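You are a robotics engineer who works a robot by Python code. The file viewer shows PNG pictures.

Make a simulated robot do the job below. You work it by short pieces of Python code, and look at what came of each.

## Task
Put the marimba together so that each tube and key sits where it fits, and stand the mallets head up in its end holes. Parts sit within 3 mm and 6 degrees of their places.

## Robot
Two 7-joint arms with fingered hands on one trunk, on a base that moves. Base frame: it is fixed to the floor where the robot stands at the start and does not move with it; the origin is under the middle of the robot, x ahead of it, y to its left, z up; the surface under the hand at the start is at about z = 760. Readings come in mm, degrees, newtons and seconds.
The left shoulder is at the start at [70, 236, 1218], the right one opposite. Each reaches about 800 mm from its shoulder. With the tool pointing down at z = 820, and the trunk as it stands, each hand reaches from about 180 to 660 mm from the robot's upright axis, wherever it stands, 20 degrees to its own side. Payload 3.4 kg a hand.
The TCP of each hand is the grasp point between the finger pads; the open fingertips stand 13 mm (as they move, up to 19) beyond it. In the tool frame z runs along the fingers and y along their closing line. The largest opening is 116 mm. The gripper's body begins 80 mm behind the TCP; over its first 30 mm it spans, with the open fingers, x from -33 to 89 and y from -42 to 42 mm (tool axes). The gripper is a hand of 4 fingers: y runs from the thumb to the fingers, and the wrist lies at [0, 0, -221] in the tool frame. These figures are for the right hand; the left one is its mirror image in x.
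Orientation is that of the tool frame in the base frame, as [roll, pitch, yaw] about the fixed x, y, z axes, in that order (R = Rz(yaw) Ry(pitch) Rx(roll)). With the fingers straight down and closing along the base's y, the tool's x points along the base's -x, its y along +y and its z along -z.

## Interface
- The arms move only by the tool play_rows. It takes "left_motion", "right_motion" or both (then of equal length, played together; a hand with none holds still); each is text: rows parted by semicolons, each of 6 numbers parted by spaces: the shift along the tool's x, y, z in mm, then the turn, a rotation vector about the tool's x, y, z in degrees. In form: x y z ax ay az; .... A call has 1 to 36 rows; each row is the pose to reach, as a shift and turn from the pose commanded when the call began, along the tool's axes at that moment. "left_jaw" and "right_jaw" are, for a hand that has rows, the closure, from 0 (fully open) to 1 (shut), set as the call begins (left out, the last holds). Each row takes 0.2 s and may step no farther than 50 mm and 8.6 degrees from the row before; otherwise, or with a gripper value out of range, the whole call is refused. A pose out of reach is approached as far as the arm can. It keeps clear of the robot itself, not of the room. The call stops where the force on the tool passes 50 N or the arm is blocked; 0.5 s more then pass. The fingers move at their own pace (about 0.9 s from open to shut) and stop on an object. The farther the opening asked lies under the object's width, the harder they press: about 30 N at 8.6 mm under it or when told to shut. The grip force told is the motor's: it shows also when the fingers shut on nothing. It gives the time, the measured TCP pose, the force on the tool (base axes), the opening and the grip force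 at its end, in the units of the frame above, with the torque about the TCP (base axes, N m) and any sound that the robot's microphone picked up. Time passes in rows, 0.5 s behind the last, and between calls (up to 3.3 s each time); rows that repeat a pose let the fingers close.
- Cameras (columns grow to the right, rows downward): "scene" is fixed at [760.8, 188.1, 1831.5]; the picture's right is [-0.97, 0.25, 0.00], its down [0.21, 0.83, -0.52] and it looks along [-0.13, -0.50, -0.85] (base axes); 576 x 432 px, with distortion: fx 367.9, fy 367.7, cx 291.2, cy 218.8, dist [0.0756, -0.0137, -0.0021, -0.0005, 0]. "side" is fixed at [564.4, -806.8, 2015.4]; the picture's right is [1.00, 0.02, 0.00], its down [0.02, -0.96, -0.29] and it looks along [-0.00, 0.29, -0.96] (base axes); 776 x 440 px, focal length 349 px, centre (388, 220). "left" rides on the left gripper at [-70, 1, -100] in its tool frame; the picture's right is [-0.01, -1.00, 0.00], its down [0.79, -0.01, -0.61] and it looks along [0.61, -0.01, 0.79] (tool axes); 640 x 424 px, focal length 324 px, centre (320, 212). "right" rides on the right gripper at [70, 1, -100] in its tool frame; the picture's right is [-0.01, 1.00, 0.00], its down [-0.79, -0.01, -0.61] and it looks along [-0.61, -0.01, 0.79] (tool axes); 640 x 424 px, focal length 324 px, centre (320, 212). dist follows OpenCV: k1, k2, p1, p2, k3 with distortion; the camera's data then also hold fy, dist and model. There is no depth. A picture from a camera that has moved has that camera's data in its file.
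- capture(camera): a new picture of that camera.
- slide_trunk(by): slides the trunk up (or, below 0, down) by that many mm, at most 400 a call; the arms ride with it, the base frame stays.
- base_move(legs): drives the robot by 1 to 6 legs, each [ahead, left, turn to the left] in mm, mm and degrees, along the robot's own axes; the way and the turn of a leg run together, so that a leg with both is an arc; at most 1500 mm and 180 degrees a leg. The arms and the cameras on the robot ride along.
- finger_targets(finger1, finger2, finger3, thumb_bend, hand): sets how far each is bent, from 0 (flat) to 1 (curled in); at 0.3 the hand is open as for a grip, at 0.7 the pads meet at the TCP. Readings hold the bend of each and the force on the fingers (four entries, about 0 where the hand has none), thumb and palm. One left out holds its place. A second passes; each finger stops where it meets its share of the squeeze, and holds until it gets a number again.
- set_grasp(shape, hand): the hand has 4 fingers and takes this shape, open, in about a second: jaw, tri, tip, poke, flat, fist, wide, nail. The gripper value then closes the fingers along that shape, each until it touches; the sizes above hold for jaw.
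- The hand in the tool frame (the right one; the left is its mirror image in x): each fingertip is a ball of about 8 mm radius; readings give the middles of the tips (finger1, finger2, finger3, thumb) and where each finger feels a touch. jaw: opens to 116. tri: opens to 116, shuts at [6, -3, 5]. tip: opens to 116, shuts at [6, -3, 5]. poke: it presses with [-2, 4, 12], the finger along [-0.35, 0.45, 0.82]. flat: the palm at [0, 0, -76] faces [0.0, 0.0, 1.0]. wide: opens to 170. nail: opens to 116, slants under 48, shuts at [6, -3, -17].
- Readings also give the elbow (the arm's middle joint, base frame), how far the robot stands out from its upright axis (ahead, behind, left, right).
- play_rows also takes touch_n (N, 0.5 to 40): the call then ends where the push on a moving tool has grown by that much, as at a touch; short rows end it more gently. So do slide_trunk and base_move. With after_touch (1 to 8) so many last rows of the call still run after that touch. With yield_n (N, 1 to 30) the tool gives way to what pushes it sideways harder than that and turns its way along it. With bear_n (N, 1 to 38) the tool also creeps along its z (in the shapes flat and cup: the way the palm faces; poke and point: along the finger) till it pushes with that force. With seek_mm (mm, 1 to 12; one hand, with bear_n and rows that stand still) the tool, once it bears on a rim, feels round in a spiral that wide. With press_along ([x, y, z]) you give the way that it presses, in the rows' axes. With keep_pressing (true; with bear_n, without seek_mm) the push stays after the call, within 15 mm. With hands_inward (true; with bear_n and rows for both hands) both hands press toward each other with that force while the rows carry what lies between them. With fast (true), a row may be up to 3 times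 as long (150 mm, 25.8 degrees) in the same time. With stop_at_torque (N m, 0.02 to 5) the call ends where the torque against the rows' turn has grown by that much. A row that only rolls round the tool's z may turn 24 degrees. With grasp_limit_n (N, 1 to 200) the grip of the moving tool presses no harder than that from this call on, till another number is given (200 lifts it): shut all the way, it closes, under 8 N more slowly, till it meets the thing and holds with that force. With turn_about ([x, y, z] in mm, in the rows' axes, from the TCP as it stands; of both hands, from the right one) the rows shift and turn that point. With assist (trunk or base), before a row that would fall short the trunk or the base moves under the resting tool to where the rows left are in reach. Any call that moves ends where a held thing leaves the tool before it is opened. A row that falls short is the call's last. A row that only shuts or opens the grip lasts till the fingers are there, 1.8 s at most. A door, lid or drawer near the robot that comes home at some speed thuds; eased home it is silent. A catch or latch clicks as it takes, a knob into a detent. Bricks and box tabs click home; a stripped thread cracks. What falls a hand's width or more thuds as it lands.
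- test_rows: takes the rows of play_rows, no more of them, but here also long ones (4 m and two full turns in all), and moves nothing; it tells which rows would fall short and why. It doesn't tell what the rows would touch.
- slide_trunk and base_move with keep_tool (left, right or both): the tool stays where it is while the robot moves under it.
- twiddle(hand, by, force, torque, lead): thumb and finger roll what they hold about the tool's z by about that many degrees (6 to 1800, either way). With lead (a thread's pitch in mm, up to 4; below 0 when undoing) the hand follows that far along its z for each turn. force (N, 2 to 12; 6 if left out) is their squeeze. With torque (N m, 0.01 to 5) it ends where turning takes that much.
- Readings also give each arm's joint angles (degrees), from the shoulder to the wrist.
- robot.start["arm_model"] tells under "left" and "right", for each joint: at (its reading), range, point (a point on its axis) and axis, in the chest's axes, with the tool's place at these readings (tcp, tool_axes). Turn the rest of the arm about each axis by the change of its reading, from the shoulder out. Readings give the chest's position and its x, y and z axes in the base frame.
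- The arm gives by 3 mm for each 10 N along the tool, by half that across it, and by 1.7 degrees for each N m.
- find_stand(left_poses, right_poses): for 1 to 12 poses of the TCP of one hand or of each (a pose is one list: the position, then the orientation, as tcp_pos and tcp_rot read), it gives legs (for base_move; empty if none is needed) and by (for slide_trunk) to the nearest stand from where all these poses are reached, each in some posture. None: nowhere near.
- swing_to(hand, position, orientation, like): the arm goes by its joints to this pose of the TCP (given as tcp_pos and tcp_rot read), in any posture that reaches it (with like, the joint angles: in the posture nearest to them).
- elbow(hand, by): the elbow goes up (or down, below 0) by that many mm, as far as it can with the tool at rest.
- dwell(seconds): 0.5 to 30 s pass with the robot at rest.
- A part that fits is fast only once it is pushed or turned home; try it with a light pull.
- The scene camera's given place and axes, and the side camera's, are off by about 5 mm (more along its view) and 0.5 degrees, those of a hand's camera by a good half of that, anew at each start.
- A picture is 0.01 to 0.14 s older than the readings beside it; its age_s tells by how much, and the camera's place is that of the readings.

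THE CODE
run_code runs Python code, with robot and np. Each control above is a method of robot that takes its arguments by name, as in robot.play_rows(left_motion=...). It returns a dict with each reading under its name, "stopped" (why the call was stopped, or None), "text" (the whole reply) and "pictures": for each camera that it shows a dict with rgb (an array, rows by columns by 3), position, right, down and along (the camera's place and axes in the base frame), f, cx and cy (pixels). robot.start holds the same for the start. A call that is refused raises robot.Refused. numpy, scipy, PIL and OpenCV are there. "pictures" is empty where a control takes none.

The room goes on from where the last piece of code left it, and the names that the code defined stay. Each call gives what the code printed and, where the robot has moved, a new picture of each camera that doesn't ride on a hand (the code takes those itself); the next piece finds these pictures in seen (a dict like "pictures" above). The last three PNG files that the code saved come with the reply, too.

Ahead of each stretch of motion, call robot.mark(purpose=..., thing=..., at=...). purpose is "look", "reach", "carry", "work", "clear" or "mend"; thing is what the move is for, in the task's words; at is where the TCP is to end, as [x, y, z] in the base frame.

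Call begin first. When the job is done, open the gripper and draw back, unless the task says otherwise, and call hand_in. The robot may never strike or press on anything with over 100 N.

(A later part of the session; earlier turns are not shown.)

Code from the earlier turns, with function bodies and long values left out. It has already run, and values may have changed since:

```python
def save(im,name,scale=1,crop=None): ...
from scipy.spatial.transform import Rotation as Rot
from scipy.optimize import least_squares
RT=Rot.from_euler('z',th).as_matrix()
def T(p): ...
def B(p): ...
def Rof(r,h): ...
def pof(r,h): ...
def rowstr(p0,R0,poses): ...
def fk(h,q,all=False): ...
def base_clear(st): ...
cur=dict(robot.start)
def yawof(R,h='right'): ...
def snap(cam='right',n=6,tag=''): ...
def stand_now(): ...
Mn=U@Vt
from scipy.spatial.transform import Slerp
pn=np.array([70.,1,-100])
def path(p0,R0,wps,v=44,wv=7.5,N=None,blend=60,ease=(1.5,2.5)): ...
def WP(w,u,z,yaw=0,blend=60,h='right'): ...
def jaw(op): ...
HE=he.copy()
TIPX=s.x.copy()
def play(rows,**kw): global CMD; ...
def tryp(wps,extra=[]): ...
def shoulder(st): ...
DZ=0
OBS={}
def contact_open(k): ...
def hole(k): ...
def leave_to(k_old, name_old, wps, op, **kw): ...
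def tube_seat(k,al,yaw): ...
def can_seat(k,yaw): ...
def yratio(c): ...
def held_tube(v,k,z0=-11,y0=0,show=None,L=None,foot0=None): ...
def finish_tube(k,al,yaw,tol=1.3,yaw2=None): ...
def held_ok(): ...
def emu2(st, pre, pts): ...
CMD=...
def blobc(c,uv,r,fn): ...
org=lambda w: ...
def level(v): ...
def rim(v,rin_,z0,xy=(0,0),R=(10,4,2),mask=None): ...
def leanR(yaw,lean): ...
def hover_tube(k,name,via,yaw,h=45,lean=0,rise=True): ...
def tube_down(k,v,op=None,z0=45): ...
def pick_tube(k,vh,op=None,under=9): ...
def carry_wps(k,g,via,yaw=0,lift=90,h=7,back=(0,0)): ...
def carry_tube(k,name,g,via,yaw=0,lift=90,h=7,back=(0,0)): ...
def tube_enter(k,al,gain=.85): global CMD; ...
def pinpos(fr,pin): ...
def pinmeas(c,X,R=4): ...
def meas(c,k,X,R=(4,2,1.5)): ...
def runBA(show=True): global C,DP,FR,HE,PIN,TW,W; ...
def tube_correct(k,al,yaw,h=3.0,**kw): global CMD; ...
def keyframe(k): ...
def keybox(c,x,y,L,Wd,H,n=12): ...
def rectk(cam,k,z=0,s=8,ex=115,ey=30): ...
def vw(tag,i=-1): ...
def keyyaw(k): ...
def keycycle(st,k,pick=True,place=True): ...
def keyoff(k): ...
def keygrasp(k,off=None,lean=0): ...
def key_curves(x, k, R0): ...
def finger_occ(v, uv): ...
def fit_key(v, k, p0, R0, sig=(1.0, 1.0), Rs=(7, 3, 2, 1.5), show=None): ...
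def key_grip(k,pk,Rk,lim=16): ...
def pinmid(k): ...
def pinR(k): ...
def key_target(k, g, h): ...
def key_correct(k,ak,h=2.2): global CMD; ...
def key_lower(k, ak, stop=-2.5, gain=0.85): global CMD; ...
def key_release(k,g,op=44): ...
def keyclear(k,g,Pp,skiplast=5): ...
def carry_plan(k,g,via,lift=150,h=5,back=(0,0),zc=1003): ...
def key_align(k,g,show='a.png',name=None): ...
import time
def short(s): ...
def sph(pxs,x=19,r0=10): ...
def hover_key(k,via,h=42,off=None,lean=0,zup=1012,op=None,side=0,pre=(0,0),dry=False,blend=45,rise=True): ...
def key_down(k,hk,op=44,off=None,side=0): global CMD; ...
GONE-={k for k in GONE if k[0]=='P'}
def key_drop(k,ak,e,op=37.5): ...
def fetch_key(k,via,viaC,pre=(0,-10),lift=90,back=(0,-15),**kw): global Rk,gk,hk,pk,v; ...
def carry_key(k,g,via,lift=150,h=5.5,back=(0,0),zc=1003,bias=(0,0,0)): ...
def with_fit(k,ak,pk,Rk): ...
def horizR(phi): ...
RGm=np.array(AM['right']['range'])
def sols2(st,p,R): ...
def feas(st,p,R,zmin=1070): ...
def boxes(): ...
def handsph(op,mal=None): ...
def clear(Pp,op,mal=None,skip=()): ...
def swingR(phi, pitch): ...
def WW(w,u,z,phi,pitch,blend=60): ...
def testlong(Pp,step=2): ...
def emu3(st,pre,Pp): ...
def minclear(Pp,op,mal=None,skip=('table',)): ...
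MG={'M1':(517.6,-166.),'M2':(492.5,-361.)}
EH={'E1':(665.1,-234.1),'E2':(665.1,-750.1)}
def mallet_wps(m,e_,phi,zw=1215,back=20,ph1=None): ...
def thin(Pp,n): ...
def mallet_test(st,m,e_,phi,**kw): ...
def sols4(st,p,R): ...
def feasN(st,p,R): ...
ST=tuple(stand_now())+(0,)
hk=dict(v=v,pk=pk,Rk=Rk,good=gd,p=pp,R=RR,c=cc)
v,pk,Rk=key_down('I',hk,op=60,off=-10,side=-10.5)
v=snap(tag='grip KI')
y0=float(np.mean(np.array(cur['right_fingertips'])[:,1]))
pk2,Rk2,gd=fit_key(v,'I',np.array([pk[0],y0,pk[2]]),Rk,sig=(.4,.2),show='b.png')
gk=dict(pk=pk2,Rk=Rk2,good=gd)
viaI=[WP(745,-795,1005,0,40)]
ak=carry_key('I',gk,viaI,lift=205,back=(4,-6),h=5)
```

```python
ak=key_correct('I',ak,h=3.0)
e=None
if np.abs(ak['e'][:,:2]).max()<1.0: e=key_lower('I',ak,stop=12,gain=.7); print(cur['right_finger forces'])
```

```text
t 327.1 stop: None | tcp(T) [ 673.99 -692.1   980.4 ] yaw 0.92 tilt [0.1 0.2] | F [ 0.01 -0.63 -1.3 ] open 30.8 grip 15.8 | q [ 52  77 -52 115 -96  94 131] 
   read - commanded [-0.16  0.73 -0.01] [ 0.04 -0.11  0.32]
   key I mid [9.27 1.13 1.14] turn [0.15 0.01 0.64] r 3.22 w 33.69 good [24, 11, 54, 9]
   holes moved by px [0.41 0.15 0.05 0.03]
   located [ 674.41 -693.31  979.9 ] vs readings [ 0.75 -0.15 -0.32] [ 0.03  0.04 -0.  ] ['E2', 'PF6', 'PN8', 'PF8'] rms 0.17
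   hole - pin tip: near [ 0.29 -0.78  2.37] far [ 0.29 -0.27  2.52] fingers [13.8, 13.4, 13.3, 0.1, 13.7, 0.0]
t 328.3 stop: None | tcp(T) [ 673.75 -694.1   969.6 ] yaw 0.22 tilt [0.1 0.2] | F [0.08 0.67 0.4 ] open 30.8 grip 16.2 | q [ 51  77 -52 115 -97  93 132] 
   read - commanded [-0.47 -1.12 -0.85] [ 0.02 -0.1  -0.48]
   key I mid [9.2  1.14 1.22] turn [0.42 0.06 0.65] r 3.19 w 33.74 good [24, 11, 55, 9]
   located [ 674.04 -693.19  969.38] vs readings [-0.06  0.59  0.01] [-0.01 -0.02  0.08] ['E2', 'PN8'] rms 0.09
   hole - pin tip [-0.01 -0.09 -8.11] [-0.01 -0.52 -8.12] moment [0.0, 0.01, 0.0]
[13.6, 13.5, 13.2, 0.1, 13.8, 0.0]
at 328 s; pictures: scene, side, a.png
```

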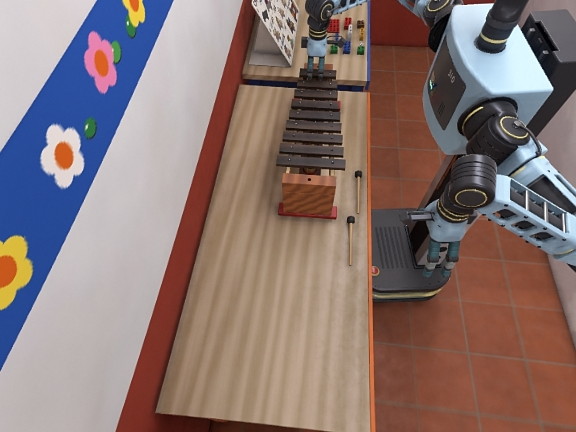

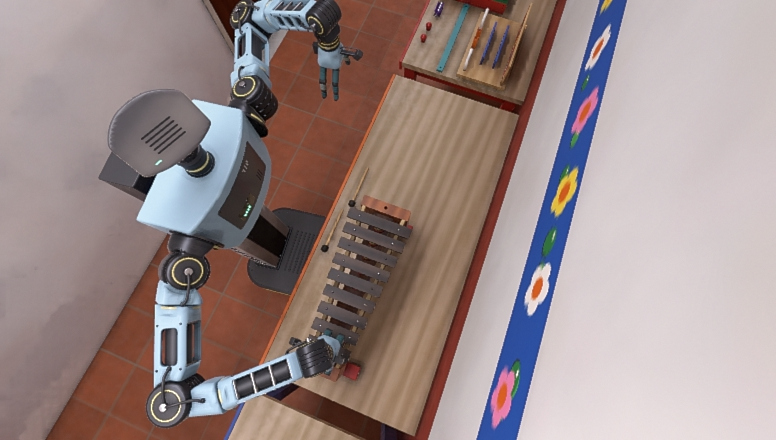

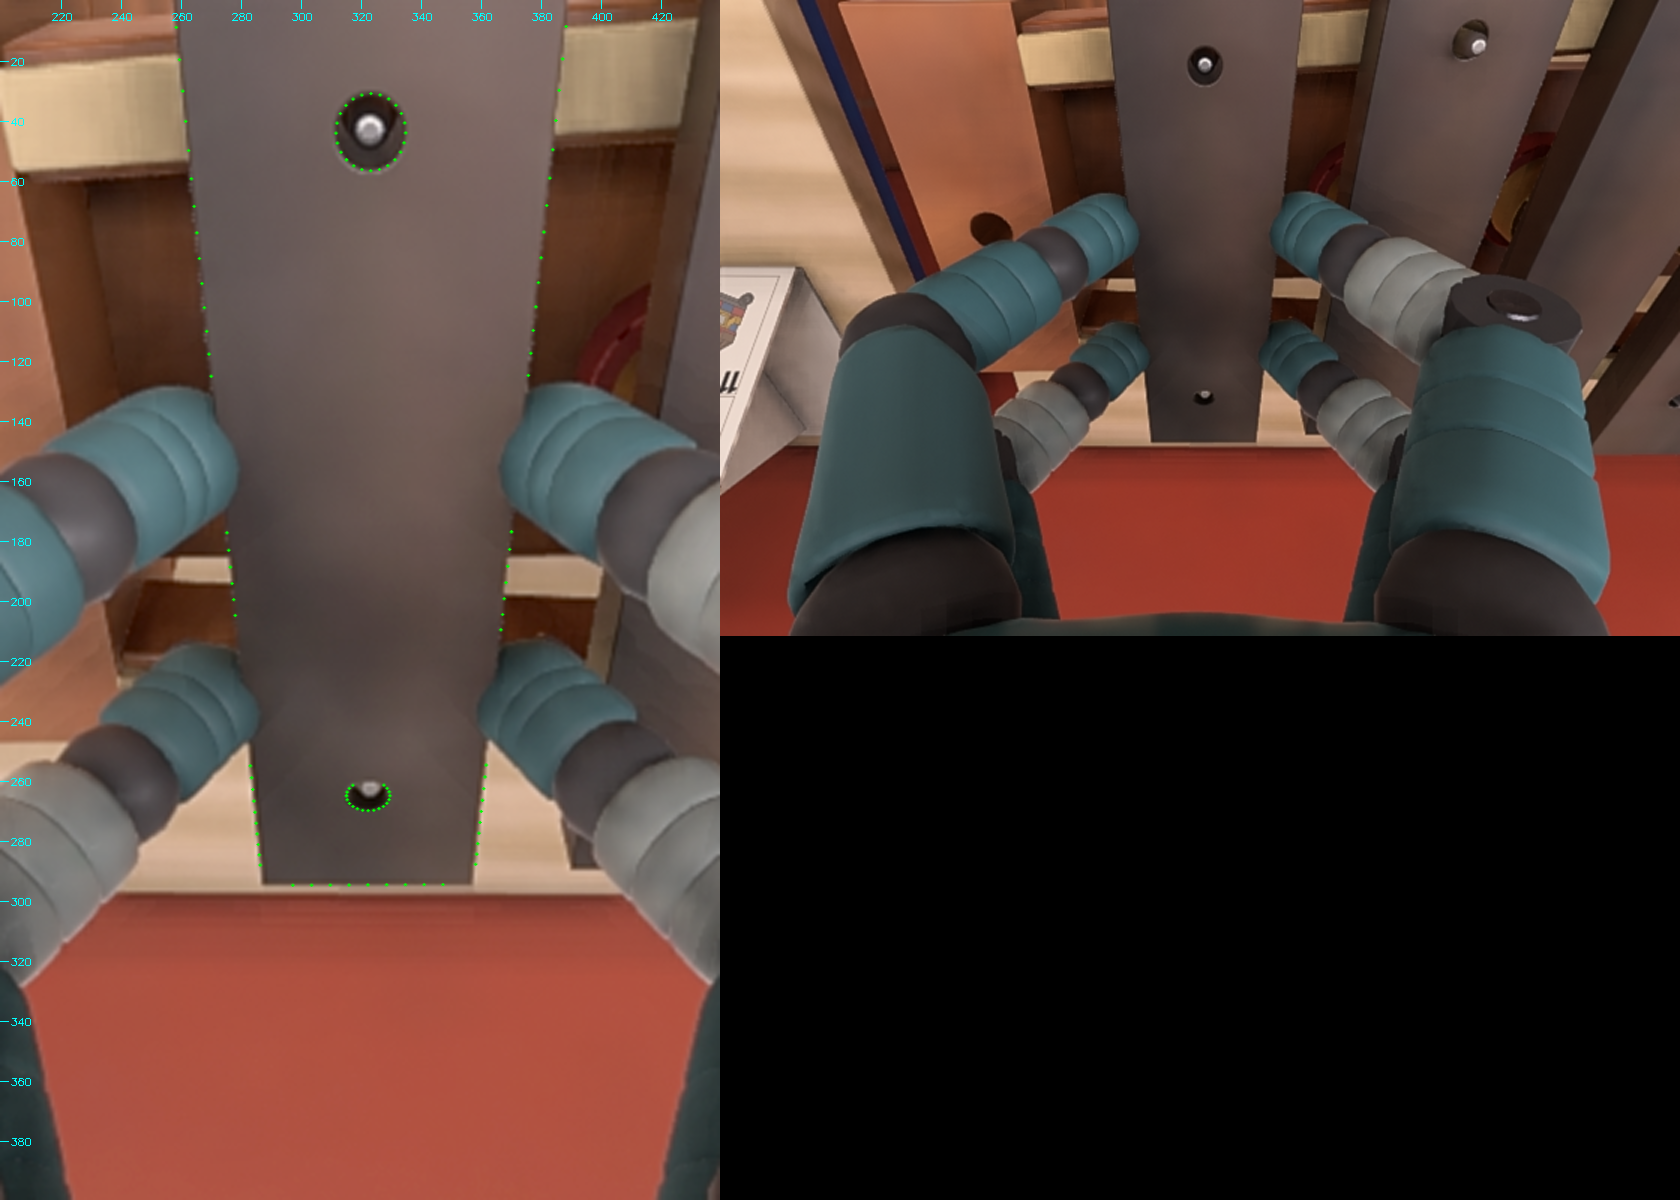

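```python
v,c_=key_drop('I',ak,e,op=38.5); HELD=None
def fkT(st,q):
    P_,Rt,pts,axs=fk('right',q,True); Rh=Rot.from_euler('z',st[2],degrees=True).as_matrix()
    return B(Rh@P_+[st[0],st[1],1218+st[3]]),RT@Rh@Rt,(Rh@pts[3]+[st[0],st[1],1218+st[3]])
qc=np.array(cur['right_joint angles']); a,b,el=fkT(ST,qc); print(T(a),T(pof(cur,'right')),Rot.from_matrix(b@Rof(cur,'right').T).as_rotvec(degrees=True),el,T(cur['right_elbow']),cur['chest position'])
```

```text
t 329.5 stop: None | tcp(T) [ 673.96 -693.81  969.8 ] yaw 0.22 tilt [0.1 0.2] | F [ 0.26 -0.12 -0.2 ] open 39.5 grip 0.1 | q [ 51  77 -52 115 -97  93 132] 
   read - commanded [-0.08 -0.62  0.42] [-0.03 -0.05 -0.16]
   key I mid [8.73 0.75 7.87] turn [-0.   -0.04  0.56] r 3.26 w 33.72 good [23, 15, 80, 9]
   located [ 674.29 -692.82  969.44] vs readings [-0.03  0.67 -0.13] [-0.01 -0.02  0.08] ['E2', 'PN8'] rms 0.09
   released: hole - pin tip [  0.73  -0.07 -14.78] [  0.73  -0.34 -14.63] [0.0, 0.0, 0.0, 0.0, 0.0, 0.1]
[[19.4, 27.3, 4.2], [-18.6, 26.7, 4.2], [-18.5, -27.0, 4.6], [19.3, -27.5, 3.6]]
[ 668.78 -693.47  972.08] [ 673.96 -693.81  969.8 ] [-0.11 -0.13  0.04] [ 423.22 -875.59 1180.72] [ 428.3  -875.64 1181.1 ] [74.3, -452.7, 1217.8]
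at 330 s; pictures: scene, side, a.png
```

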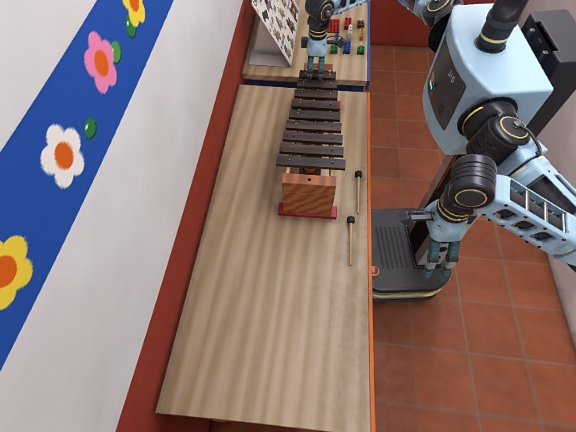

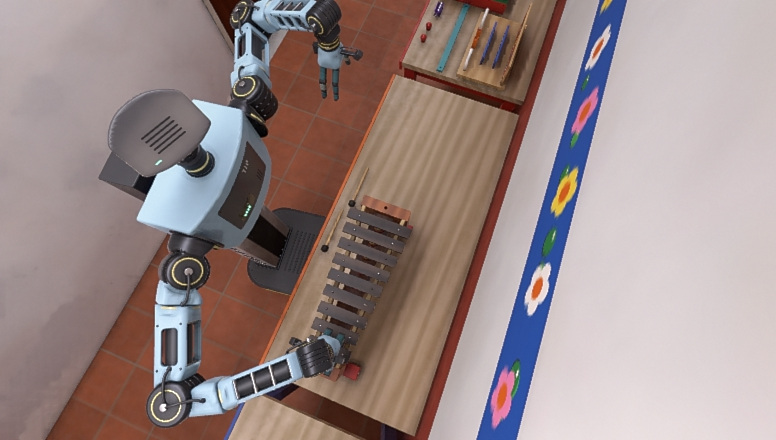

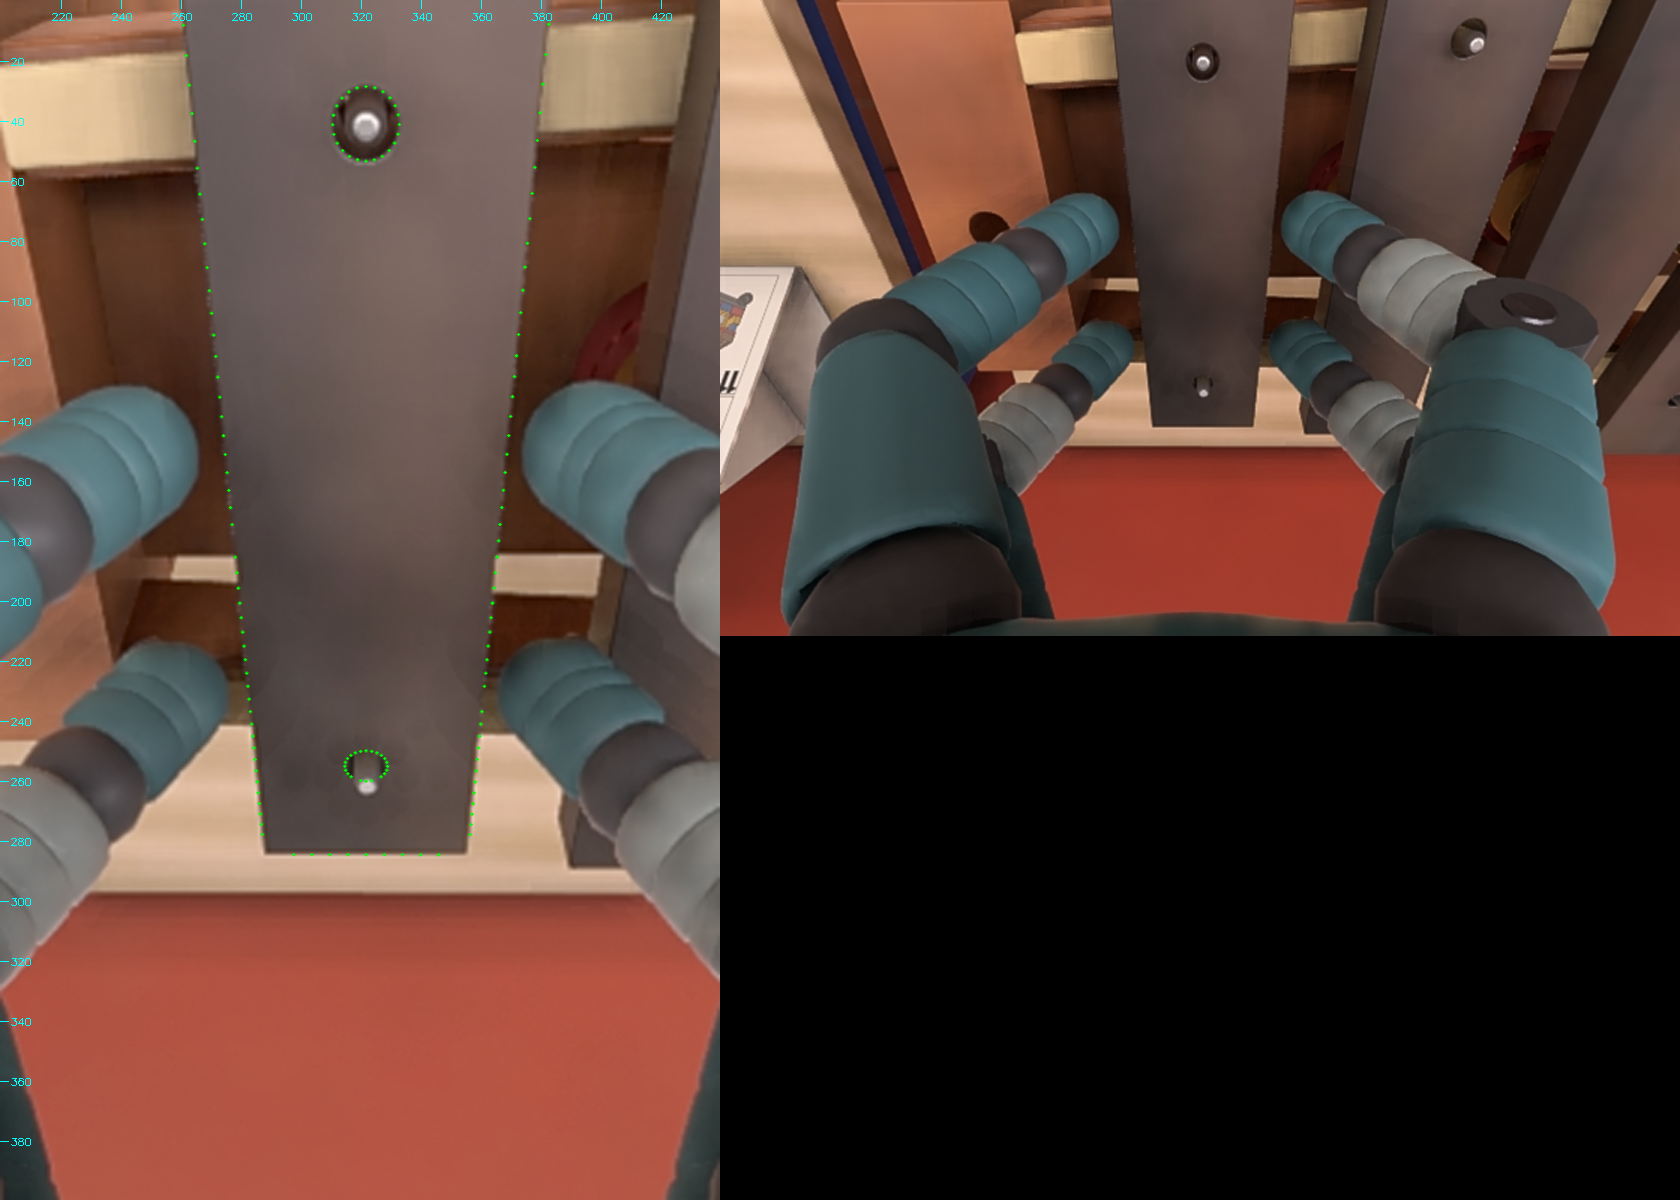

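```python
def ikT(st,p,R,q0,el_z=None,wel=.05):
    def f(q):
        a,b,el=fkT(st,q); r=np.r_[(a-p),Rot.from_matrix(b@R.T).as_rotvec(degrees=True)*3,(q-q0)*.01]
        return r if el_z is None else np.r_[r,(el[2]-el_z)*wel]
    s=least_squares(f,q0,max_nfev=40); return s.x,np.abs(s.fun[:6]).max()
def pickq(st,p,R,elz,neg):
    s=sols4(st,T(p),R)
    if s is None: return None
    q,el,Wr,L=s; ez=el[:,2]+1218+st[3]; m=np.minimum(q-RGm[:,0],RGm[:,1]-q).min(1)
    okk=(m>0)&((q[:,5]<0)==neg)&(q[:,2]<0)&(el[:,1]<-100)&(q[:,4]<10)
    if not okk.any(): return None
    i=np.where(okk,np.abs(ez-elz),1e9).argmin(); return ikT(st,p,R,q[i],elz)[0]
def resample(Pp,v=44,wv=7.5,ease=(2.5,5)):
    X=np.array([a for a,b in Pp]); Rr=Rot.from_matrix(np.array([b for a,b in Pp]))
    ds=np.maximum(np.linalg.norm(np.diff(X,axis=0),axis=1)/v,np.degrees((Rr[:-1].inv()*Rr[1:]).magnitude())/wv)+1e-9; s=np.r_[0,np.cumsum(ds)]
    def prof(n):
        i=np.arange(n)+.5; return np.minimum(1,np.minimum(i/ease[0],(n-i)/ease[1]))
    n=1
    while prof(n).sum()<s[-1]: n+=1
    w=np.cumsum(prof(n)); w=np.minimum(w/w[-1]*s[-1],s[-1])
    return list(zip(np.stack([np.interp(w,s,X[:,k]) for k in range(3)],-1),Slerp(s,Rr)(w).as_matrix()))
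def sstep(t,a,b): x=np.clip((t-a)/(b-a),0,1); return x*x*(3-2*x)
def swing_path(st,p0,R0,qa,p1,R1,qb,ztop=1250,ta=(.08,.85),bow=0,n=41):
    # the wrist rises, crosses and comes down; the three wrist joints go evenly from their start to their end angles
    off0=p0-fkT(st,qa)[0]; off1=p1-fkT(st,qb)[0]; W0=p0-off0-221*R0[:,2]; W1=p1-off1-221*R1[:,2]
    sh=B(np.r_[shoulder(st),1218]); out=[]; qs=[]; q=qa.copy()
    def swiv(el,Wr):
        n_=(Wr-sh)/np.linalg.norm(Wr-sh); up=np.array([0,0,1.])-n_[2]*n_; up/=np.linalg.norm(up); d=B(el)-sh; return np.degrees(np.arctan2(d@up,d@np.cross(n_,up)))
    sa,sb=swiv(fkT(st,qa)[2],W0),swiv(fkT(st,qb)[2],W1)
    c0=np.r_[W0[:2],0]; c1=np.r_[W1[:2],0]; hz=(ztop-(W0[2]+W1[2])/8)/.75
    for t in np.linspace(0,1,n):
        s=sstep(t,.03,.97); z=(1-t)**3*W0[2]+3*t*(1-t)*hz+t**3*W1[2]
        Wr=c0+(c1-c0)*s+B([bow,0,0])*4*s*(1-s); Wr[2]=z; k=sstep(t,*ta); sw=sa+(sb-sa)*k
        def f(x):
            a,b,el=fkT(st,np.r_[x,qa[4:]]); w_=a-221*b[:,2]; return np.r_[w_-Wr,swiv(el,w_)-sw,(x-q[:4])*.01]
        x=least_squares(f,q[:4],max_nfev=12).x; q=np.r_[x,qa[4:]]
        # wrist joints: follow the start attitude, then blend over to the end attitude
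        def wj(Rt,q0):
            return least_squares(lambda y:np.r_[Rot.from_matrix(fkT(st,np.r_[x,y])[1]@Rt.T).as_rotvec(degrees=True),(y-q0)*.003],q0,max_nfev=10).x
        ya=wj(R0,ya if t else qa[4:]) if k<1 else ya
        yb=wj(R1,qb[4:]) if k>.6 else qb[4:]; yb=qb[4:]+(yb-qb[4:])*sstep(k,.6,1)
        q=np.r_[x,ya+(yb-ya)*k]; a,b,el=fkT(st,q); out.append((a+off0+(off1-off0)*s,b)); qs.append(q)
    return out,np.array(qs)
def mallet_test2(st,m,e_,phi,elz=1215,ela=1125,show=False,**kw):
    gw,gu=MG[m]; g=WP(gw,gu,775,90); a=np.radians(phi); R1=horizR(phi); p1=B(np.r_[np.array(EH[e_])-4*np.array([np.cos(a),np.sin(a)]),1073])
    qa=pickq(st,g[0],g[1],ela,False); qb=pickq(st,p1,R1,elz,True)
    if qa is None or qb is None: return 'no posture'
    Pd,qs=swing_path(st,g[0],g[1],qa,p1,R1,qb,**kw); Pp=resample(Pd); mq=np.minimum(qs-RGm[:,0],RGm[:,1]-qs).min()
    if show: print(qs[::4].round(0)); print(clear(Pp,8,42))
    cl=minclear(Pp[:-3],8,42); sh=shoulder(st); p=T(CMD[0]); last=Pp[-1]
    seq=[WP(sh[0]+350,sh[1]-60,1015,20),WP(max(gw,sh[0]+250),gu,1005,90),g]+thin(Pp,20)+[(last[0]-[0,0,50],last[1]),(last[0]-[0,0,50]-60*last[1][:,2],last[1])]
    return len(Pp),round(cl),round(mq),qa.round(0),qb.round(0),emu3(st,[(B([p[0],p[1],1015]),CMD[1])],seq)
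t0=time.time(); stM=(130,-300,7,0); ST=stM; print(shoulder(stM))
print(mallet_test2(stM,'M1','E1',50,elz=1185,show=True)); print(time.time()-t0)
print(mallet_test2(stM,'M2','E2',10,show=True))
```

```text
[ 225.02 -524.09]
[[  72.   -6. -111.   67. -100.   66.   86.]
 [  81.   -1. -105.   80.  -96.   74.   89.]
 [  88.    5.  -99.   89.  -89.   73.   76.]
 [  93.   12.  -95.   97.  -79.   61.   45.]
 [  96.   19.  -93.  104.  -70.   41.    3.]
 [  99.   27.  -93.  110.  -62.   17.  -43.]
 [ 100.   35.  -95.  116.  -43.   -6.  -95.]
 [ 100.   42.  -98.  120.  -16.  -23. -142.]
 [  97.   47. -103.  123.  -15.  -32. -160.]
 [  92.   49. -107.  123.  -29.  -34. -154.]
 [  83.   47. -110.  117.  -46.  -36. -145.]]
[ 518. -166.  784.] wrist [ 518. -166. 1005.] L 509  1 head-table
[ 518. -166.  810.] wrist [ 518. -166. 1031.] L 498  26 finger-big
[ 517. -168.  853.] wrist [ 518. -169. 1074.] L 482  24 finger-big
[ 514. -167.  895.] wrist [ 518. -176. 1115.] L 466  27 finger-big
[ 509. -162.  922.] wrist [ 518. -183. 1141.] L 456  37 finger-big
[ 504. -155.  941.] wrist [ 518. -189. 1159.] L 448  53 finger-big
[ 500. -148.  957.] wrist [ 518. -195. 1172.] L 442  58 head-big
[ 496. -141.  972.] wrist [ 518. -201. 1183.] L 437  63 head-big
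[ 492. -134.  986.] wrist [ 518. -207. 1193.] L 432  71 head-big
[ 488. -127. 1000.] wrist [ 518. -213. 1201.] L 427  82 head-big
[ 486. -120. 1013.] wrist [ 518. -218. 1209.] L 423  94 head-big
[ 483. -113. 1027.] wrist [ 518. -224. 1215.] L 419  107 head-big
[ 481. -107. 1041.] wrist [ 518. -230. 1221.] L 415  122 head-big
[ 480. -101. 1055.] wrist [ 518. -235. 1226.] L 411  137 head-big
[ 479.  -96. 1069.] wrist [ 518. -241. 1231.] L 407  151 finger-big
[ 479.  -91. 1083.] wrist [ 518. -247. 1235.] L 403  158 finger-big
[ 480.  -87. 1097.] wrist [ 518. -253. 1238.] L 399  166 finger-big
[ 481.  -83. 1112.] wrist [ 518. -258. 1241.] L 396  175 finger-big
[ 483.  -80. 1127.] wrist [ 518. -264. 1244.] L 392  184 finger-big
[ 486.  -78. 1141.] wrist [ 518. -270. 1246.] L 388  195 finger-big
[ 489.  -77. 1156.] wrist [ 519. -276. 1248.] L 385  206 finger-big
[ 493.  -77. 1171.] wrist [ 518. -282. 1250.] L 381  217 finger-big
[ 498.  -78. 1185.] wrist [ 519. -288. 1251.] L 378  223 finger-big
[ 504.  -80. 1199.] wrist [ 519. -294. 1251.] L 374  228 palm-keyA
[ 510.  -83. 1213.] wrist [ 519. -301. 1251.] L 370  230 wrist-keyA
[ 518.  -88. 1228.] wrist [ 519. -308. 1251.] L 366  229 wrist-keyA
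[ 528.  -94. 1242.] wrist [ 519. -315. 1250.] L 362  228 wrist-keyA
[ 542. -103. 1253.] wrist [ 519. -323. 1248.] L 357  226 wrist-keyA
[ 559. -114. 1259.] wrist [ 519. -331. 1245.] L 352  224 wrist-keyE
[ 579. -128. 1260.] wrist [ 520. -340. 1241.] L 348  220 wrist-keyE
[ 599. -143. 1254.] wrist [ 520. -348. 1236.] L 343  215 wrist-keyE
[ 618. -160. 1243.] wrist [ 520. -357. 1229.] L 338  194 stick-big
[ 635. -178. 1228.] wrist [ 520. -367. 1220.] L 334  169 stick-big
[ 650. -198. 1209.] wrist [ 520. -377. 1206.] L 329  141 stick-big
[ 661. -221. 1179.] wrist [ 520. -391. 1179.] L 326  105 stick-keyA
[ 663. -233. 1142.] wrist [ 521. -402. 1142.] L 328  68 stick-keyA
[ 663. -236. 1112.] wrist [ 521. -406. 1112.] L 335  40 stick-rails
[ 663. -237. 1091.] wrist [ 521. -406. 1091.] L 342  19 stick-big
[ 663. -237. 1078.] wrist [ 521. -406. 1078.] L 347  6 stick-big
[ 663. -237. 1073.] wrist [ 521. -406. 1073.] L 349  2 stick-big
(40, 25, 12, array([  72.,   -6., -111.,   67., -100.,   66.,   86.]), array([  83.,   47., -110.,  118.,  -46.,  -36., -145.]), "row 13, 14, 15, 16, 17 (row 13: the arm would meet the robot's body; short by 14.0 mm and 159.0 degrees")
4.062415361404419
[[  69.   36. -109.  109. -118.   67.   88.]
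 [  78.   42. -104.  121. -109.   76.   89.]
 [  87.   51. -100.  130. -100.   74.   75.]
 [  98.   64. -101.  136.  -94.   62.   47.]
 [ 130.   77. -127.  140.  -92.   43.   10.]
 [ 210.   77. -206.  141.  -94.   21.  -26.]
 [ 233.   66. -232.  137.  -75.    0.  -73.]
 [ 238.   60. -245.  132.  -52.   -9. -109.]
 [ 243.   59. -257.  125.  -79.  -16.  -95.]
 [ 251.   62. -272.  118.  -99.  -22.  -83.]
 [ 265.   67. -294.  112. -105.  -27.  -84.]]
[ 492. -361.  784.] wrist [ 492. -361. 1005.] L 379  1 head-table
[ 492. -361.  809.] wrist [ 492. -361. 1030.] L 365  27 head-table
[ 492. -365.  852.] wrist [ 492. -366. 1073.] L 342  25 palm-keyE
[ 491. -370.  895.] wrist [ 490. -378. 1116.] L 319  24 finger-keyE
[ 491. -371.  926.] wrist [ 489. -394. 1146.] L 302  22 finger-keyD
[ 493. -370.  948.] wrist [ 487. -408. 1166.] L 291  26 finger-keyD
[ 497. -369.  967.] wrist [ 485. -421. 1181.] L 282  35 finger-keyD
[ 502. -367.  983.] wrist [ 484. -434. 1193.] L 275  32 head-keyD
[ 508. -367.  999.] wrist [ 483. -446. 1203.] L 269  26 head-keyD
[ 516. -367. 1014.] wrist [ 481. -459. 1212.] L 264  27 head-keyD
[ 524. -368. 1029.] wrist [ 479. -471. 1219.] L 259  37 head-keyD
[ 534. -371. 1043.] wrist [ 478. -483. 1225.] L 256  52 head-keyD
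[ 543. -375. 1058.] wrist [ 477. -495. 1231.] L 253  70 head-keyD
[ 554. -380. 1073.] wrist [ 476. -507. 1235.] L 251  88 finger-keyD
[ 564. -387. 1088.] wrist [ 474. -519. 1240.] L 249  102 finger-keyD
[ 575. -395. 1102.] wrist [ 473. -531. 1243.] L 248  112 finger-keyD
[ 585. -404. 1117.] wrist [ 471. -544. 1246.] L 248  124 finger-keyG
[ 595. -416. 1131.] wrist [ 470. -556. 1248.] L 248  123 stick-keyE
[ 604. -428. 1146.] wrist [ 468. -568. 1250.] L 249  119 stick-keyD
[ 613. -442. 1160.] wrist [ 467. -581. 1251.] L 250  115 stick-keyD
[ 620. -457. 1173.] wrist [ 466. -594. 1251.] L 252  115 stick-keyD
[ 627. -473. 1188.] wrist [ 464. -609. 1251.] L 255  118 stick-keyG
[ 633. -495. 1203.] wrist [ 462. -626. 1250.] L 260  125 stick-keyF
[ 643. -526. 1215.] wrist [ 460. -646. 1247.] L 265  132 stick-keyF
[ 653. -565. 1219.] wrist [ 458. -666. 1242.] L 273  133 stick-keyH
[ 661. -607. 1216.] wrist [ 455. -686. 1235.] L 282  128 stick-keyC
[ 665. -648. 1207.] wrist [ 453. -708. 1225.] L 293  118 stick-keyB
[ 666. -690. 1197.] wrist [ 450. -734. 1208.] L 307  107 stick-keyI
[ 664. -726. 1176.] wrist [ 447. -764. 1176.] L 329  87 stick-keyI
[ 662. -743. 1141.] wrist [ 445. -782. 1141.] L 347  62 stick-keyI
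[ 662. -750. 1112.] wrist [ 444. -788. 1112.] L 358  39 stick-rails
[ 662. -751. 1091.] wrist [ 444. -789. 1091.] L 366  19 stick-small
[ 662. -751. 1078.] wrist [ 444. -789. 1078.] L 371  6 stick-small
[ 662. -751. 1073.] wrist [ 444. -789. 1073.] L 372  2 stick-small
(34, 22, -147, array([  69.,   36., -109.,  109., -118.,   67.,   88.]), array([  85.,  113., -114.,  112., -105.,  -27.,  -84.]), 'row 16, 17, 18, 19, 20, 21, 22, 23, 24, 25, 26 (row 16: joint 4 at its end; short by 41.0 mm and 343.0 degrees')
at 330 s; pictures: scene, side
```

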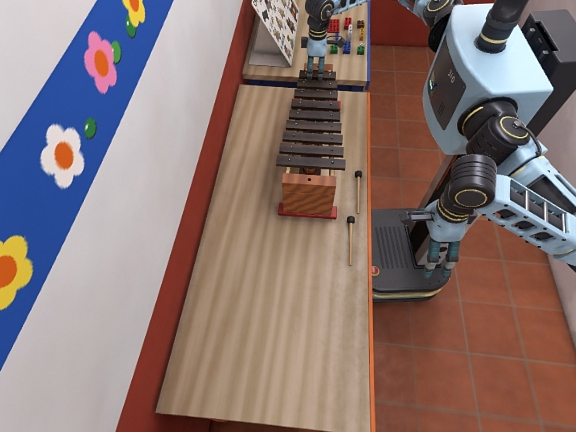

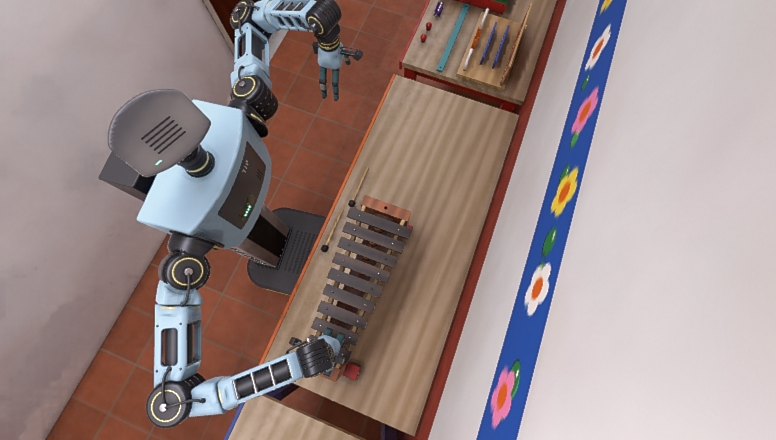

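```python
ST=tuple(stand_now())+(0,)
FL=np.diag([-1.,-1,1])
CML=[pof(cur,'left'),Rof(cur,'left')]; print(T(CML[0]),yawof(CML[1],'left'),cur['left_joint angles'])
def LP(w,u,z,phi,pitch=0,blend=60): return (B([w,u,z]),swingR(phi,pitch)@FL,blend)
def LW(w,u,z,phi,pitch,blend=60): a=WW(w,u,z,phi,pitch,blend); return (a[0],a[1]@FL,blend)
def testL(Pp):
    try: t=robot.test_rows(left_motion=rowstr(CML[0],CML[1],[(a[0],a[1]) for a in Pp]))['text'].split('\n')[0]
    except robot.Refused as e: return str(e)
    return 'ok' if 'every row' in t else t.split('; another')[0].split('; with assist')[0].split('; the last')[0].split('; no clear')[0].replace(' (1 is at the shoulder)','')
asR=lambda Pp:[(a,b@FL) for a,b in Pp]
def lsh():
    a=np.radians(ST[2]); return np.array([ST[0]+67*np.cos(a)-234*np.sin(a),ST[1]+67*np.sin(a)+234*np.cos(a),1218])
print(lsh())
wApp=[LP(480,20,900,-40,0,110),LP(492,-250,850,-90,0,80),LP(492.5,-361,818,-90)]
PApp=path(CML[0],CML[1],wApp,ease=(1.5,4)); print(len(PApp),testL(PApp),minclear(asR(PApp),40))
def wpsE2(phi,phm,g=(492.5,-361),zw=1225):
    a=np.radians(phi); wr=np.array(EH['E2'])-225*np.array([np.cos(a),np.sin(a)])
    return [LP(g[0]-4,g[1],850,-90,0,45),LW(g[0]-15,g[1]-30,1150,-90+.3*(phm+90),15,70),LW(.5*(g[0]+wr[0])-15,.5*(g[1]+wr[1]),zw,phm,55,70),LW(wr[0]-8,wr[1]+15,1170,.5*(phm+phi),82,50),LW(*wr,1108,phi,90,25),LW(*wr,1074,phi,90)]
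g=LP(492.5,-361,775,-90)
for phi in(-45,-55,-65):
  for phm in(-90,-80,-70,-60):
    Pp=path(g[0],g[1],wpsE2(phi,phm),ease=(2.5,5)); last=Pp[-1]
    print(phi,phm,len(Pp),round(minclear(asR(Pp[:-3]),8,42)),testL(thin(PApp,6)+[g]+thin(Pp,24)+[(last[0]-[0,0,55],last[1]),(last[0]-[0,0,55]-60*last[1][:,2],last[1])]))
```

```text
[ 395.96   49.05 1121.4 ] -172.78453128528864 [102.4, 118.3, -70.3, 134.8, -71.6, 115.7, -70.4]
[ 257.38 -160.85 1218.  ]
19 ok 21.900942677177355
-45 -90 23 24 left hand would fall short: row 21, 22, 23, 24, 25, 26, 27, 28, 29, 30, 31 (row 21: the arm would meet the robot's body; short by 12.0 mm and 3.0 degrees
-45 -80 22 24 left hand would fall short: row 21, 22, 23, 24, 25, 26, 27, 28, 29, 30 (row 21: the arm would meet the other arm; short by 19.0 mm and 4.0 degrees
-45 -70 21 24 left hand would fall short: row 20, 21, 22, 23, 24, 25, 26, 27, 28, 29 (row 20: the arm would meet the other arm; short by 25.0 mm and 5.0 degrees
-45 -60 21 24 left hand would fall short: row 21, 22, 23, 24, 25, 26, 27, 28, 29 (row 21: the arm would meet the other arm; short by 37.0 mm and 7.0 degrees
-55 -90 22 24 left hand would fall short: row 21, 22, 23, 24, 25, 26, 27, 28, 29, 30 (row 21: the arm would meet the other arm; short by 19.0 mm and 4.0 degrees
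-55 -80 21 24 left hand would fall short: row 20, 21, 22, 23, 24, 25, 26, 27, 28, 29 (row 20: the arm would meet the other arm; short by 20.0 mm and 4.0 degrees
-55 -70 21 24 left hand would fall short: row 20, 21, 22, 23, 24, 25, 26, 27, 28, 29 (row 20: the arm would meet the other arm; short by 10.0 mm and 2.0 degrees
-55 -60 20 24 left hand would fall short: row 20, 21, 22, 23, 24, 25, 26, 27, 28 (row 20: the arm would meet the other arm; short by 11.0 mm and 2.0 degrees
-65 -90 21 24 left hand would fall short: row 20, 21, 22, 23, 24, 25, 26, 27, 28, 29 (row 20: the arm would meet the other arm; short by 12.0 mm and 2.0 degrees
-65 -80 20 24 left hand would fall short: row 19, 20, 21, 22, 23, 24, 25, 26, 27, 28 (row 19: the arm would meet the other arm; short by 5.0 mm and 1.0 degrees
-65 -70 20 24 left hand would fall short: row 20, 21, 22, 23, 24, 25, 26, 27, 28 (row 20: the arm would meet the other arm; short by 25.0 mm and 5.0 degrees
-65 -60 20 22 left hand would fall short: row 21, 22, 23, 24, 25, 26, 27, 28 (row 21: the arm would meet the other arm; short by 25.0 mm and 6.0 degrees
at 330 s; pictures: scene, side
```

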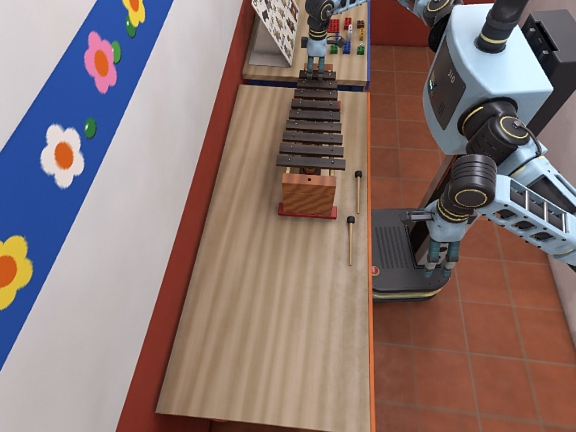

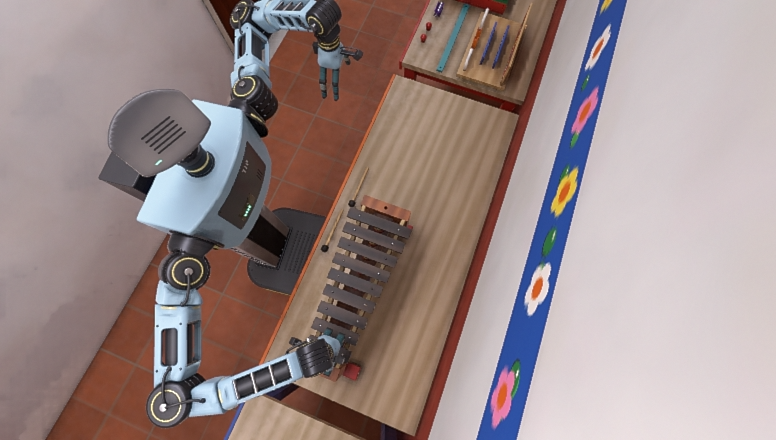

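```python
p=T(CMD[0]); wPark=[(B([p[0],p[1],1020]),CMD[1],38),WP(590,-860,1050,-10,100),WP(440,-940,1070,-20)]
PPark=path(CMD[0],CMD[1],wPark,ease=(2,3)); print(len(PPark),tryp(wPark))
def testLR(Pp,nR=6):
    Rr=thin(PPark,nR); Rr=Rr+[Rr[-1]]*(len(Pp)-len(Rr))
    try: t=robot.test_rows(left_motion=rowstr(CML[0],CML[1],[(a[0],a[1]) for a in Pp]),right_motion=rowstr(CMD[0],CMD[1],Rr))['text'].split('\n')[0]
    except robot.Refused as e: return str(e)
    return 'ok' if 'every row' in t else t.split('; another')[0].split('; with assist')[0].split('; the last')[0].split('; no clear')[0].replace(' (1 is at the shoulder)','')
def tailrows(last): return [(last[0]-[0,0,55],last[1]),(last[0]-[0,0,55]-60*last[1][:,2],last[1])]
for phi in(-50,-58,-66):
  for phm in(-90,-80,-70,-60):
    Pp=path(g[0],g[1],wpsE2(phi,phm),ease=(2.5,5)); last=Pp[-1]
    print(phi,phm,len(Pp),round(minclear(asR(Pp[:-3]),8,42)),round(minclear(asR(tailrows(last)),8)),testLR(thin(PApp,6)+[g]+thin(Pp,24)+tailrows(last)))
def wpsE1(phi,phm,g=(517.6,-166),zw=1200):
    a=np.radians(phi); wr=np.array(EH['E1'])-225*np.array([np.cos(a),np.sin(a)])
    return [LP(g[0],g[1]+6,850,-90,0,45),LW(g[0],g[1]+45,1120,-90+.4*(phm+90),15,70),LW(.5*(g[0]+wr[0]),wr[1]+10,zw,phm,55,70),LW(wr[0]-5,wr[1]+12,1160,.5*(phm+phi),82,50),LW(*wr,1108,phi,90,25),LW(*wr,1074,phi,90)]
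g1_=LP(517.6,-166,775,-90)
for phi in(-30,-45,-60):
  for phm in(-70,-55,-40):
    Pp=path(g1_[0],g1_[1],wpsE1(phi,phm),ease=(2.5,5)); last=Pp[-1]
    print('E1',phi,phm,len(Pp),round(minclear(asR(Pp[:-3]),8,42)),round(minclear(asR(tailrows(last)),8)),testLR(thin(PApp[:12],5)+[g1_]+thin(Pp,24)+tailrows(last)))
```

```text
12 (11, 'every row is in reach')
-50 -90 23 24 15 left hand would fall short: row 22, 23, 24, 25, 26, 27, 28, 29, 30, 31 (row 22: the arm would meet the robot's body; short by 10.0 mm and 2.0 degrees
-50 -80 22 24 15 left hand would fall short: row 22, 23, 24, 25, 26, 27, 28, 29, 30 (row 22: the arm would meet the robot's body; short by 8.0 mm and 2.0 degrees
-50 -70 21 24 15 left hand would fall short: row 22, 23, 24, 25, 26, 27, 28, 29 (row 22: joint 5 at its end; short by 22.0 mm and 7.0 degrees
-50 -60 21 24 15 left hand would fall short: row 22, 23, 24, 25, 26, 27, 28, 29 (row 22: joint 5 at its end; short by 17.0 mm and 4.0 degrees
-58 -90 22 24 8 left hand would fall short: row 23, 24, 25, 26, 27, 28, 29, 30 (row 23: the arm would meet the robot's body; short by 29.0 mm and 7.0 degrees
-58 -80 21 24 8 left hand would fall short: row 22, 23, 24, 25, 26, 27, 28, 29 (row 22: the arm would meet the robot's body; short by 8.0 mm and 2.0 degrees
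-58 -70 20 24 8 left hand would fall short: row 22, 23, 24, 25, 26, 27, 28 (row 22: the arm would meet the robot's body; short by 25.0 mm and 6.0 degrees
-58 -60 20 24 8 left hand would fall short: row 21, 22, 23, 24, 25, 26, 27, 28 (row 21: joint 5 at its end; short by 4.0 mm and 1.0 degrees
-66 -90 21 24 -4 left hand would fall short: row 23, 24, 25, 26, 27, 28, 29 (row 23: the arm would meet the robot's body; short by 24.0 mm and 5.0 degrees
-66 -80 20 24 -4 left hand would fall short: row 22, 23, 24, 25, 26, 27, 28 (row 22: the arm would meet the robot's body; short by 8.0 mm and 2.0 degrees
-66 -70 20 24 -4 left hand would fall short: row 23, 24, 25, 26, 27, 28 (row 23: the arm would meet the robot's body; short by 23.0 mm and 5.0 degrees
-66 -60 20 22 -4 left hand would fall short: row 23, 24, 25, 26, 27, 28 (row 23: the arm would meet the robot's body; short by 24.0 mm and 5.0 degrees
E1 -30 -70 22 17 30 left hand would fall short: row 18, 19, 20, 21, 22, 23, 24 (row 18: joint 4 at its end; short by 18.0 mm and 7.0 degrees
E1 -30 -55 21 10 30 left hand would fall short: row 18, 19, 20, 21, 22, 23, 24 (row 18: joint 4 at its end; short by 24.0 mm and 7.0 degrees
E1 -30 -40 21 -2 30 left hand would fall short: row 18, 19, 20, 21, 22, 23, 24 (row 18: joint 4 at its end; short by 11.0 mm and 4.0 degrees
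E1 -45 -70 20 22 38 ok
E1 -45 -55 20 6 38 ok
E1 -45 -40 21 -3 38 ok
E1 -60 -70 19 21 40 ok
E1 -60 -55 20 2 40 ok
E1 -60 -40 22 -3 40 ok
at 330 s; pictures: scene, side
```

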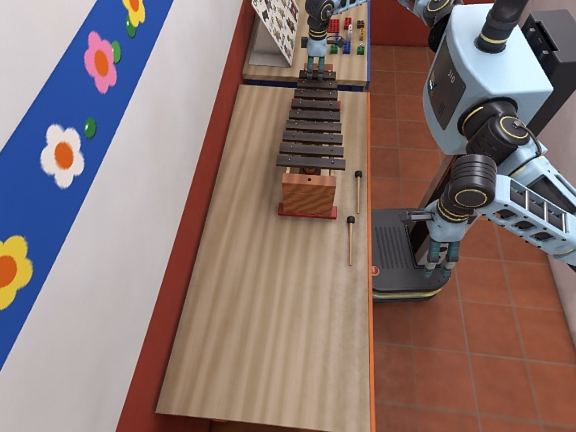

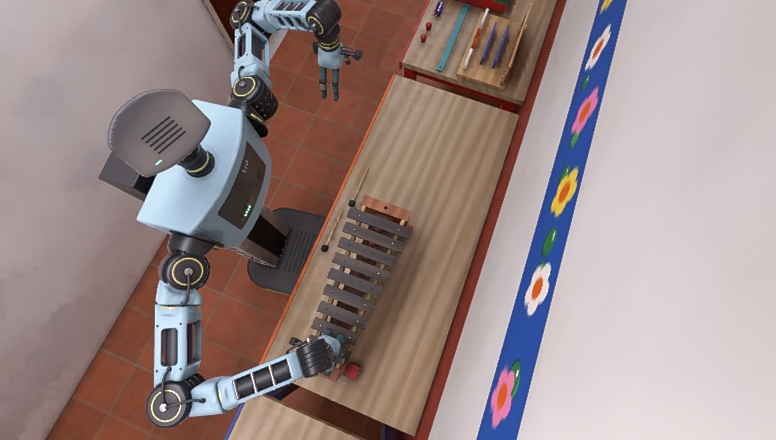

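```python
def tostand(st,Pp):
    now=np.r_[stand_now(),DZ]; Rd=RT@Rot.from_euler('z',now[2]-st[2],degrees=True).as_matrix()@RT.T
    return [(Rd@(a[0]-B([st[0],st[1],st[3]]))+B([now[0],now[1],now[3]]),Rd@a[1]) for a in Pp]
t0=time.time()
for st in [(200,-520,0,0),(180,-600,0,0),(180,-680,0,0),(200,-480,-15,0)]:
    print(st,round(base_clear(st)))
    for phi,phm in((-30,-70),(-40,-75),(-50,-80),(-50,-65)):
        Pp=path(g[0],g[1],wpsE2(phi,phm),ease=(2.5,5)); last=Pp[-1]
        print('  ',phi,phm,len(Pp),round(minclear(asR(Pp[:-3]),8,42)),round(minclear(asR(tailrows(last)),8)),testLR(thin(PApp[:11],4)+tostand(st,[LP(520,-340,830,-90),g]+thin(Pp,24)+tailrows(last))))
print(time.time()-t0)
```

```text
(200, -520, 0, 0) 113
   -30 -70 23 24 17 left hand would fall short: row 21, 22, 23, 24, 25, 26, 27, 28, 29, 30 (row 21: joint 5 at its end; short by 25.0 mm and 6.0 degrees
   -40 -75 22 24 15 left hand would fall short: row 21, 22, 23, 24, 25, 26, 27, 28, 29 (row 21: joint 5 at its end; short by 22.0 mm and 7.0 degrees
   -50 -80 22 24 15 left hand would fall short: row 22, 23, 24, 25, 26, 27, 28, 29 (row 22: joint 5 at its end; short by 6.0 mm and 2.0 degrees
   -50 -65 21 24 15 left hand would fall short: row 21, 22, 23, 24, 25, 26, 27, 28 (row 21: joint 5 at its end; short by 13.0 mm and 4.0 degrees
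(180, -600, 0, 0) 88
   -30 -70 23 24 17 left hand would fall short: row 13, 21, 22, 23, 24, 25, 26, 27, 28, 29, 30 (row 13: joint 4 at its end; short by 43.0 mm and 7.0 degrees
   -40 -75 22 24 15 left hand would fall short: row 22, 23, 24, 25, 26, 27, 28, 29 (row 22: joint 5 at its end; short by 20.0 mm and 6.0 degrees
   -50 -80 22 24 15 ok
   -50 -65 21 24 15 ok
(180, -680, 0, 0) 75
   -30 -70 23 24 17 left hand would fall short: row 13, 14, 15, 16, 17, 18, 19, 20, 21, 22, 23, 24, 25, 26, 27, 28, 29, 30 (row 13: joint 4 at its end; short by 43.0 mm and 7.0 degrees
   -40 -75 22 24 15 left hand would fall short: row 13, 14, 15, 16, 17, 24 (row 13: joint 4 at its end; short by 33.0 mm and 5.0 degrees
   -50 -80 22 24 15 ok
   -50 -65 21 24 15 ok
(200, -480, -15, 0) 148
   -30 -70 23 24 17 left hand would fall short: row 9, 10, 11, 12, 13, 14, 15, 16, 17, 18, 19, 29, 30 (row 9: joint 4 at its end; short by 43.0 mm and 7.0 degrees
   -40 -75 22 24 15 left hand would fall short: row 8, 9, 10, 11, 12, 13, 14, 15, 16, 17, 18, 19, 20, 21, 22, 23, 24, 25, 26, 27, 28, 29 (row 8: joint 4 at its end; short by 5.0 mm and 0.0 degrees
   -50 -80 22 24 15 left hand would fall short: row 9, 10, 11, 12, 13, 14, 15, 16, 17, 18, 19, 21, 22, 23, 24, 25, 26, 27, 28, 29 (row 9: joint 4 at its end; short by 42.0 mm and 6.0 degrees
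   -50 -65 21 24 15 left hand would fall short: row 9, 10, 11, 12, 13, 14, 15, 16, 17, 18, 19, 20, 21, 22, 23, 24, 25, 26, 27, 28 (row 9: joint 4 at its end; short by 41.0 mm and 6.0 degrees
19.524590730667114
at 330 s; pictures: scene, side
```

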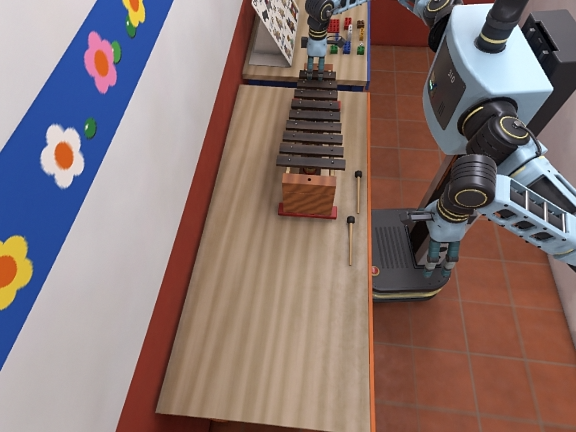

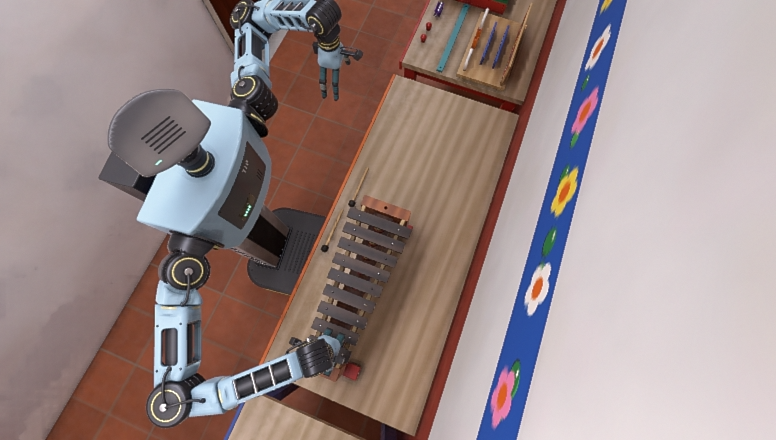

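```python
print(TIPX,HE,pn,np.round(Mn,4))
vl=snap('left',tag='left parked'); save(vl['rgb'],'a.png',2)
print({k:np.round(vl[k],4) for k in('position','right','down','along','f')}, vl['tR'].T@(vl['position']-vl['tp']))
print([k for k in robot.start if k.startswith('left')], list(OBS['left']))
```

```text
[0.68 0.19 1.81 0.12 0.01 0.05 7.52 0.06 0.42] [ 0.95  0.39  2.21  0.16 -0.19  0.13] [  70.    1. -100.] [[-0.01 -0.79 -0.61]
 [ 1.   -0.01 -0.01]
 [ 0.   -0.61  0.79]]
{'position': array([ 455.9, -101. , 1221.6]), 'right': array([-0.21, -0.98, -0.  ]), 'down': array([-0.78,  0.17,  0.61]), 'along': array([-0.59,  0.13, -0.79]), 'f': np.float64(324.3)} [ -67.96    1.31 -100.2 ]
['left_tcp_pos', 'left_tcp_rot', 'left_force', 'left_moment', 'left_grip_width', 'left_gripper_force', 'left_shape', 'left_bend', 'left_finger forces', 'left_fingertips', 'left_joint angles', 'left_elbow'] ['M1', 'M2']
at 330 s; pictures: a.png
```

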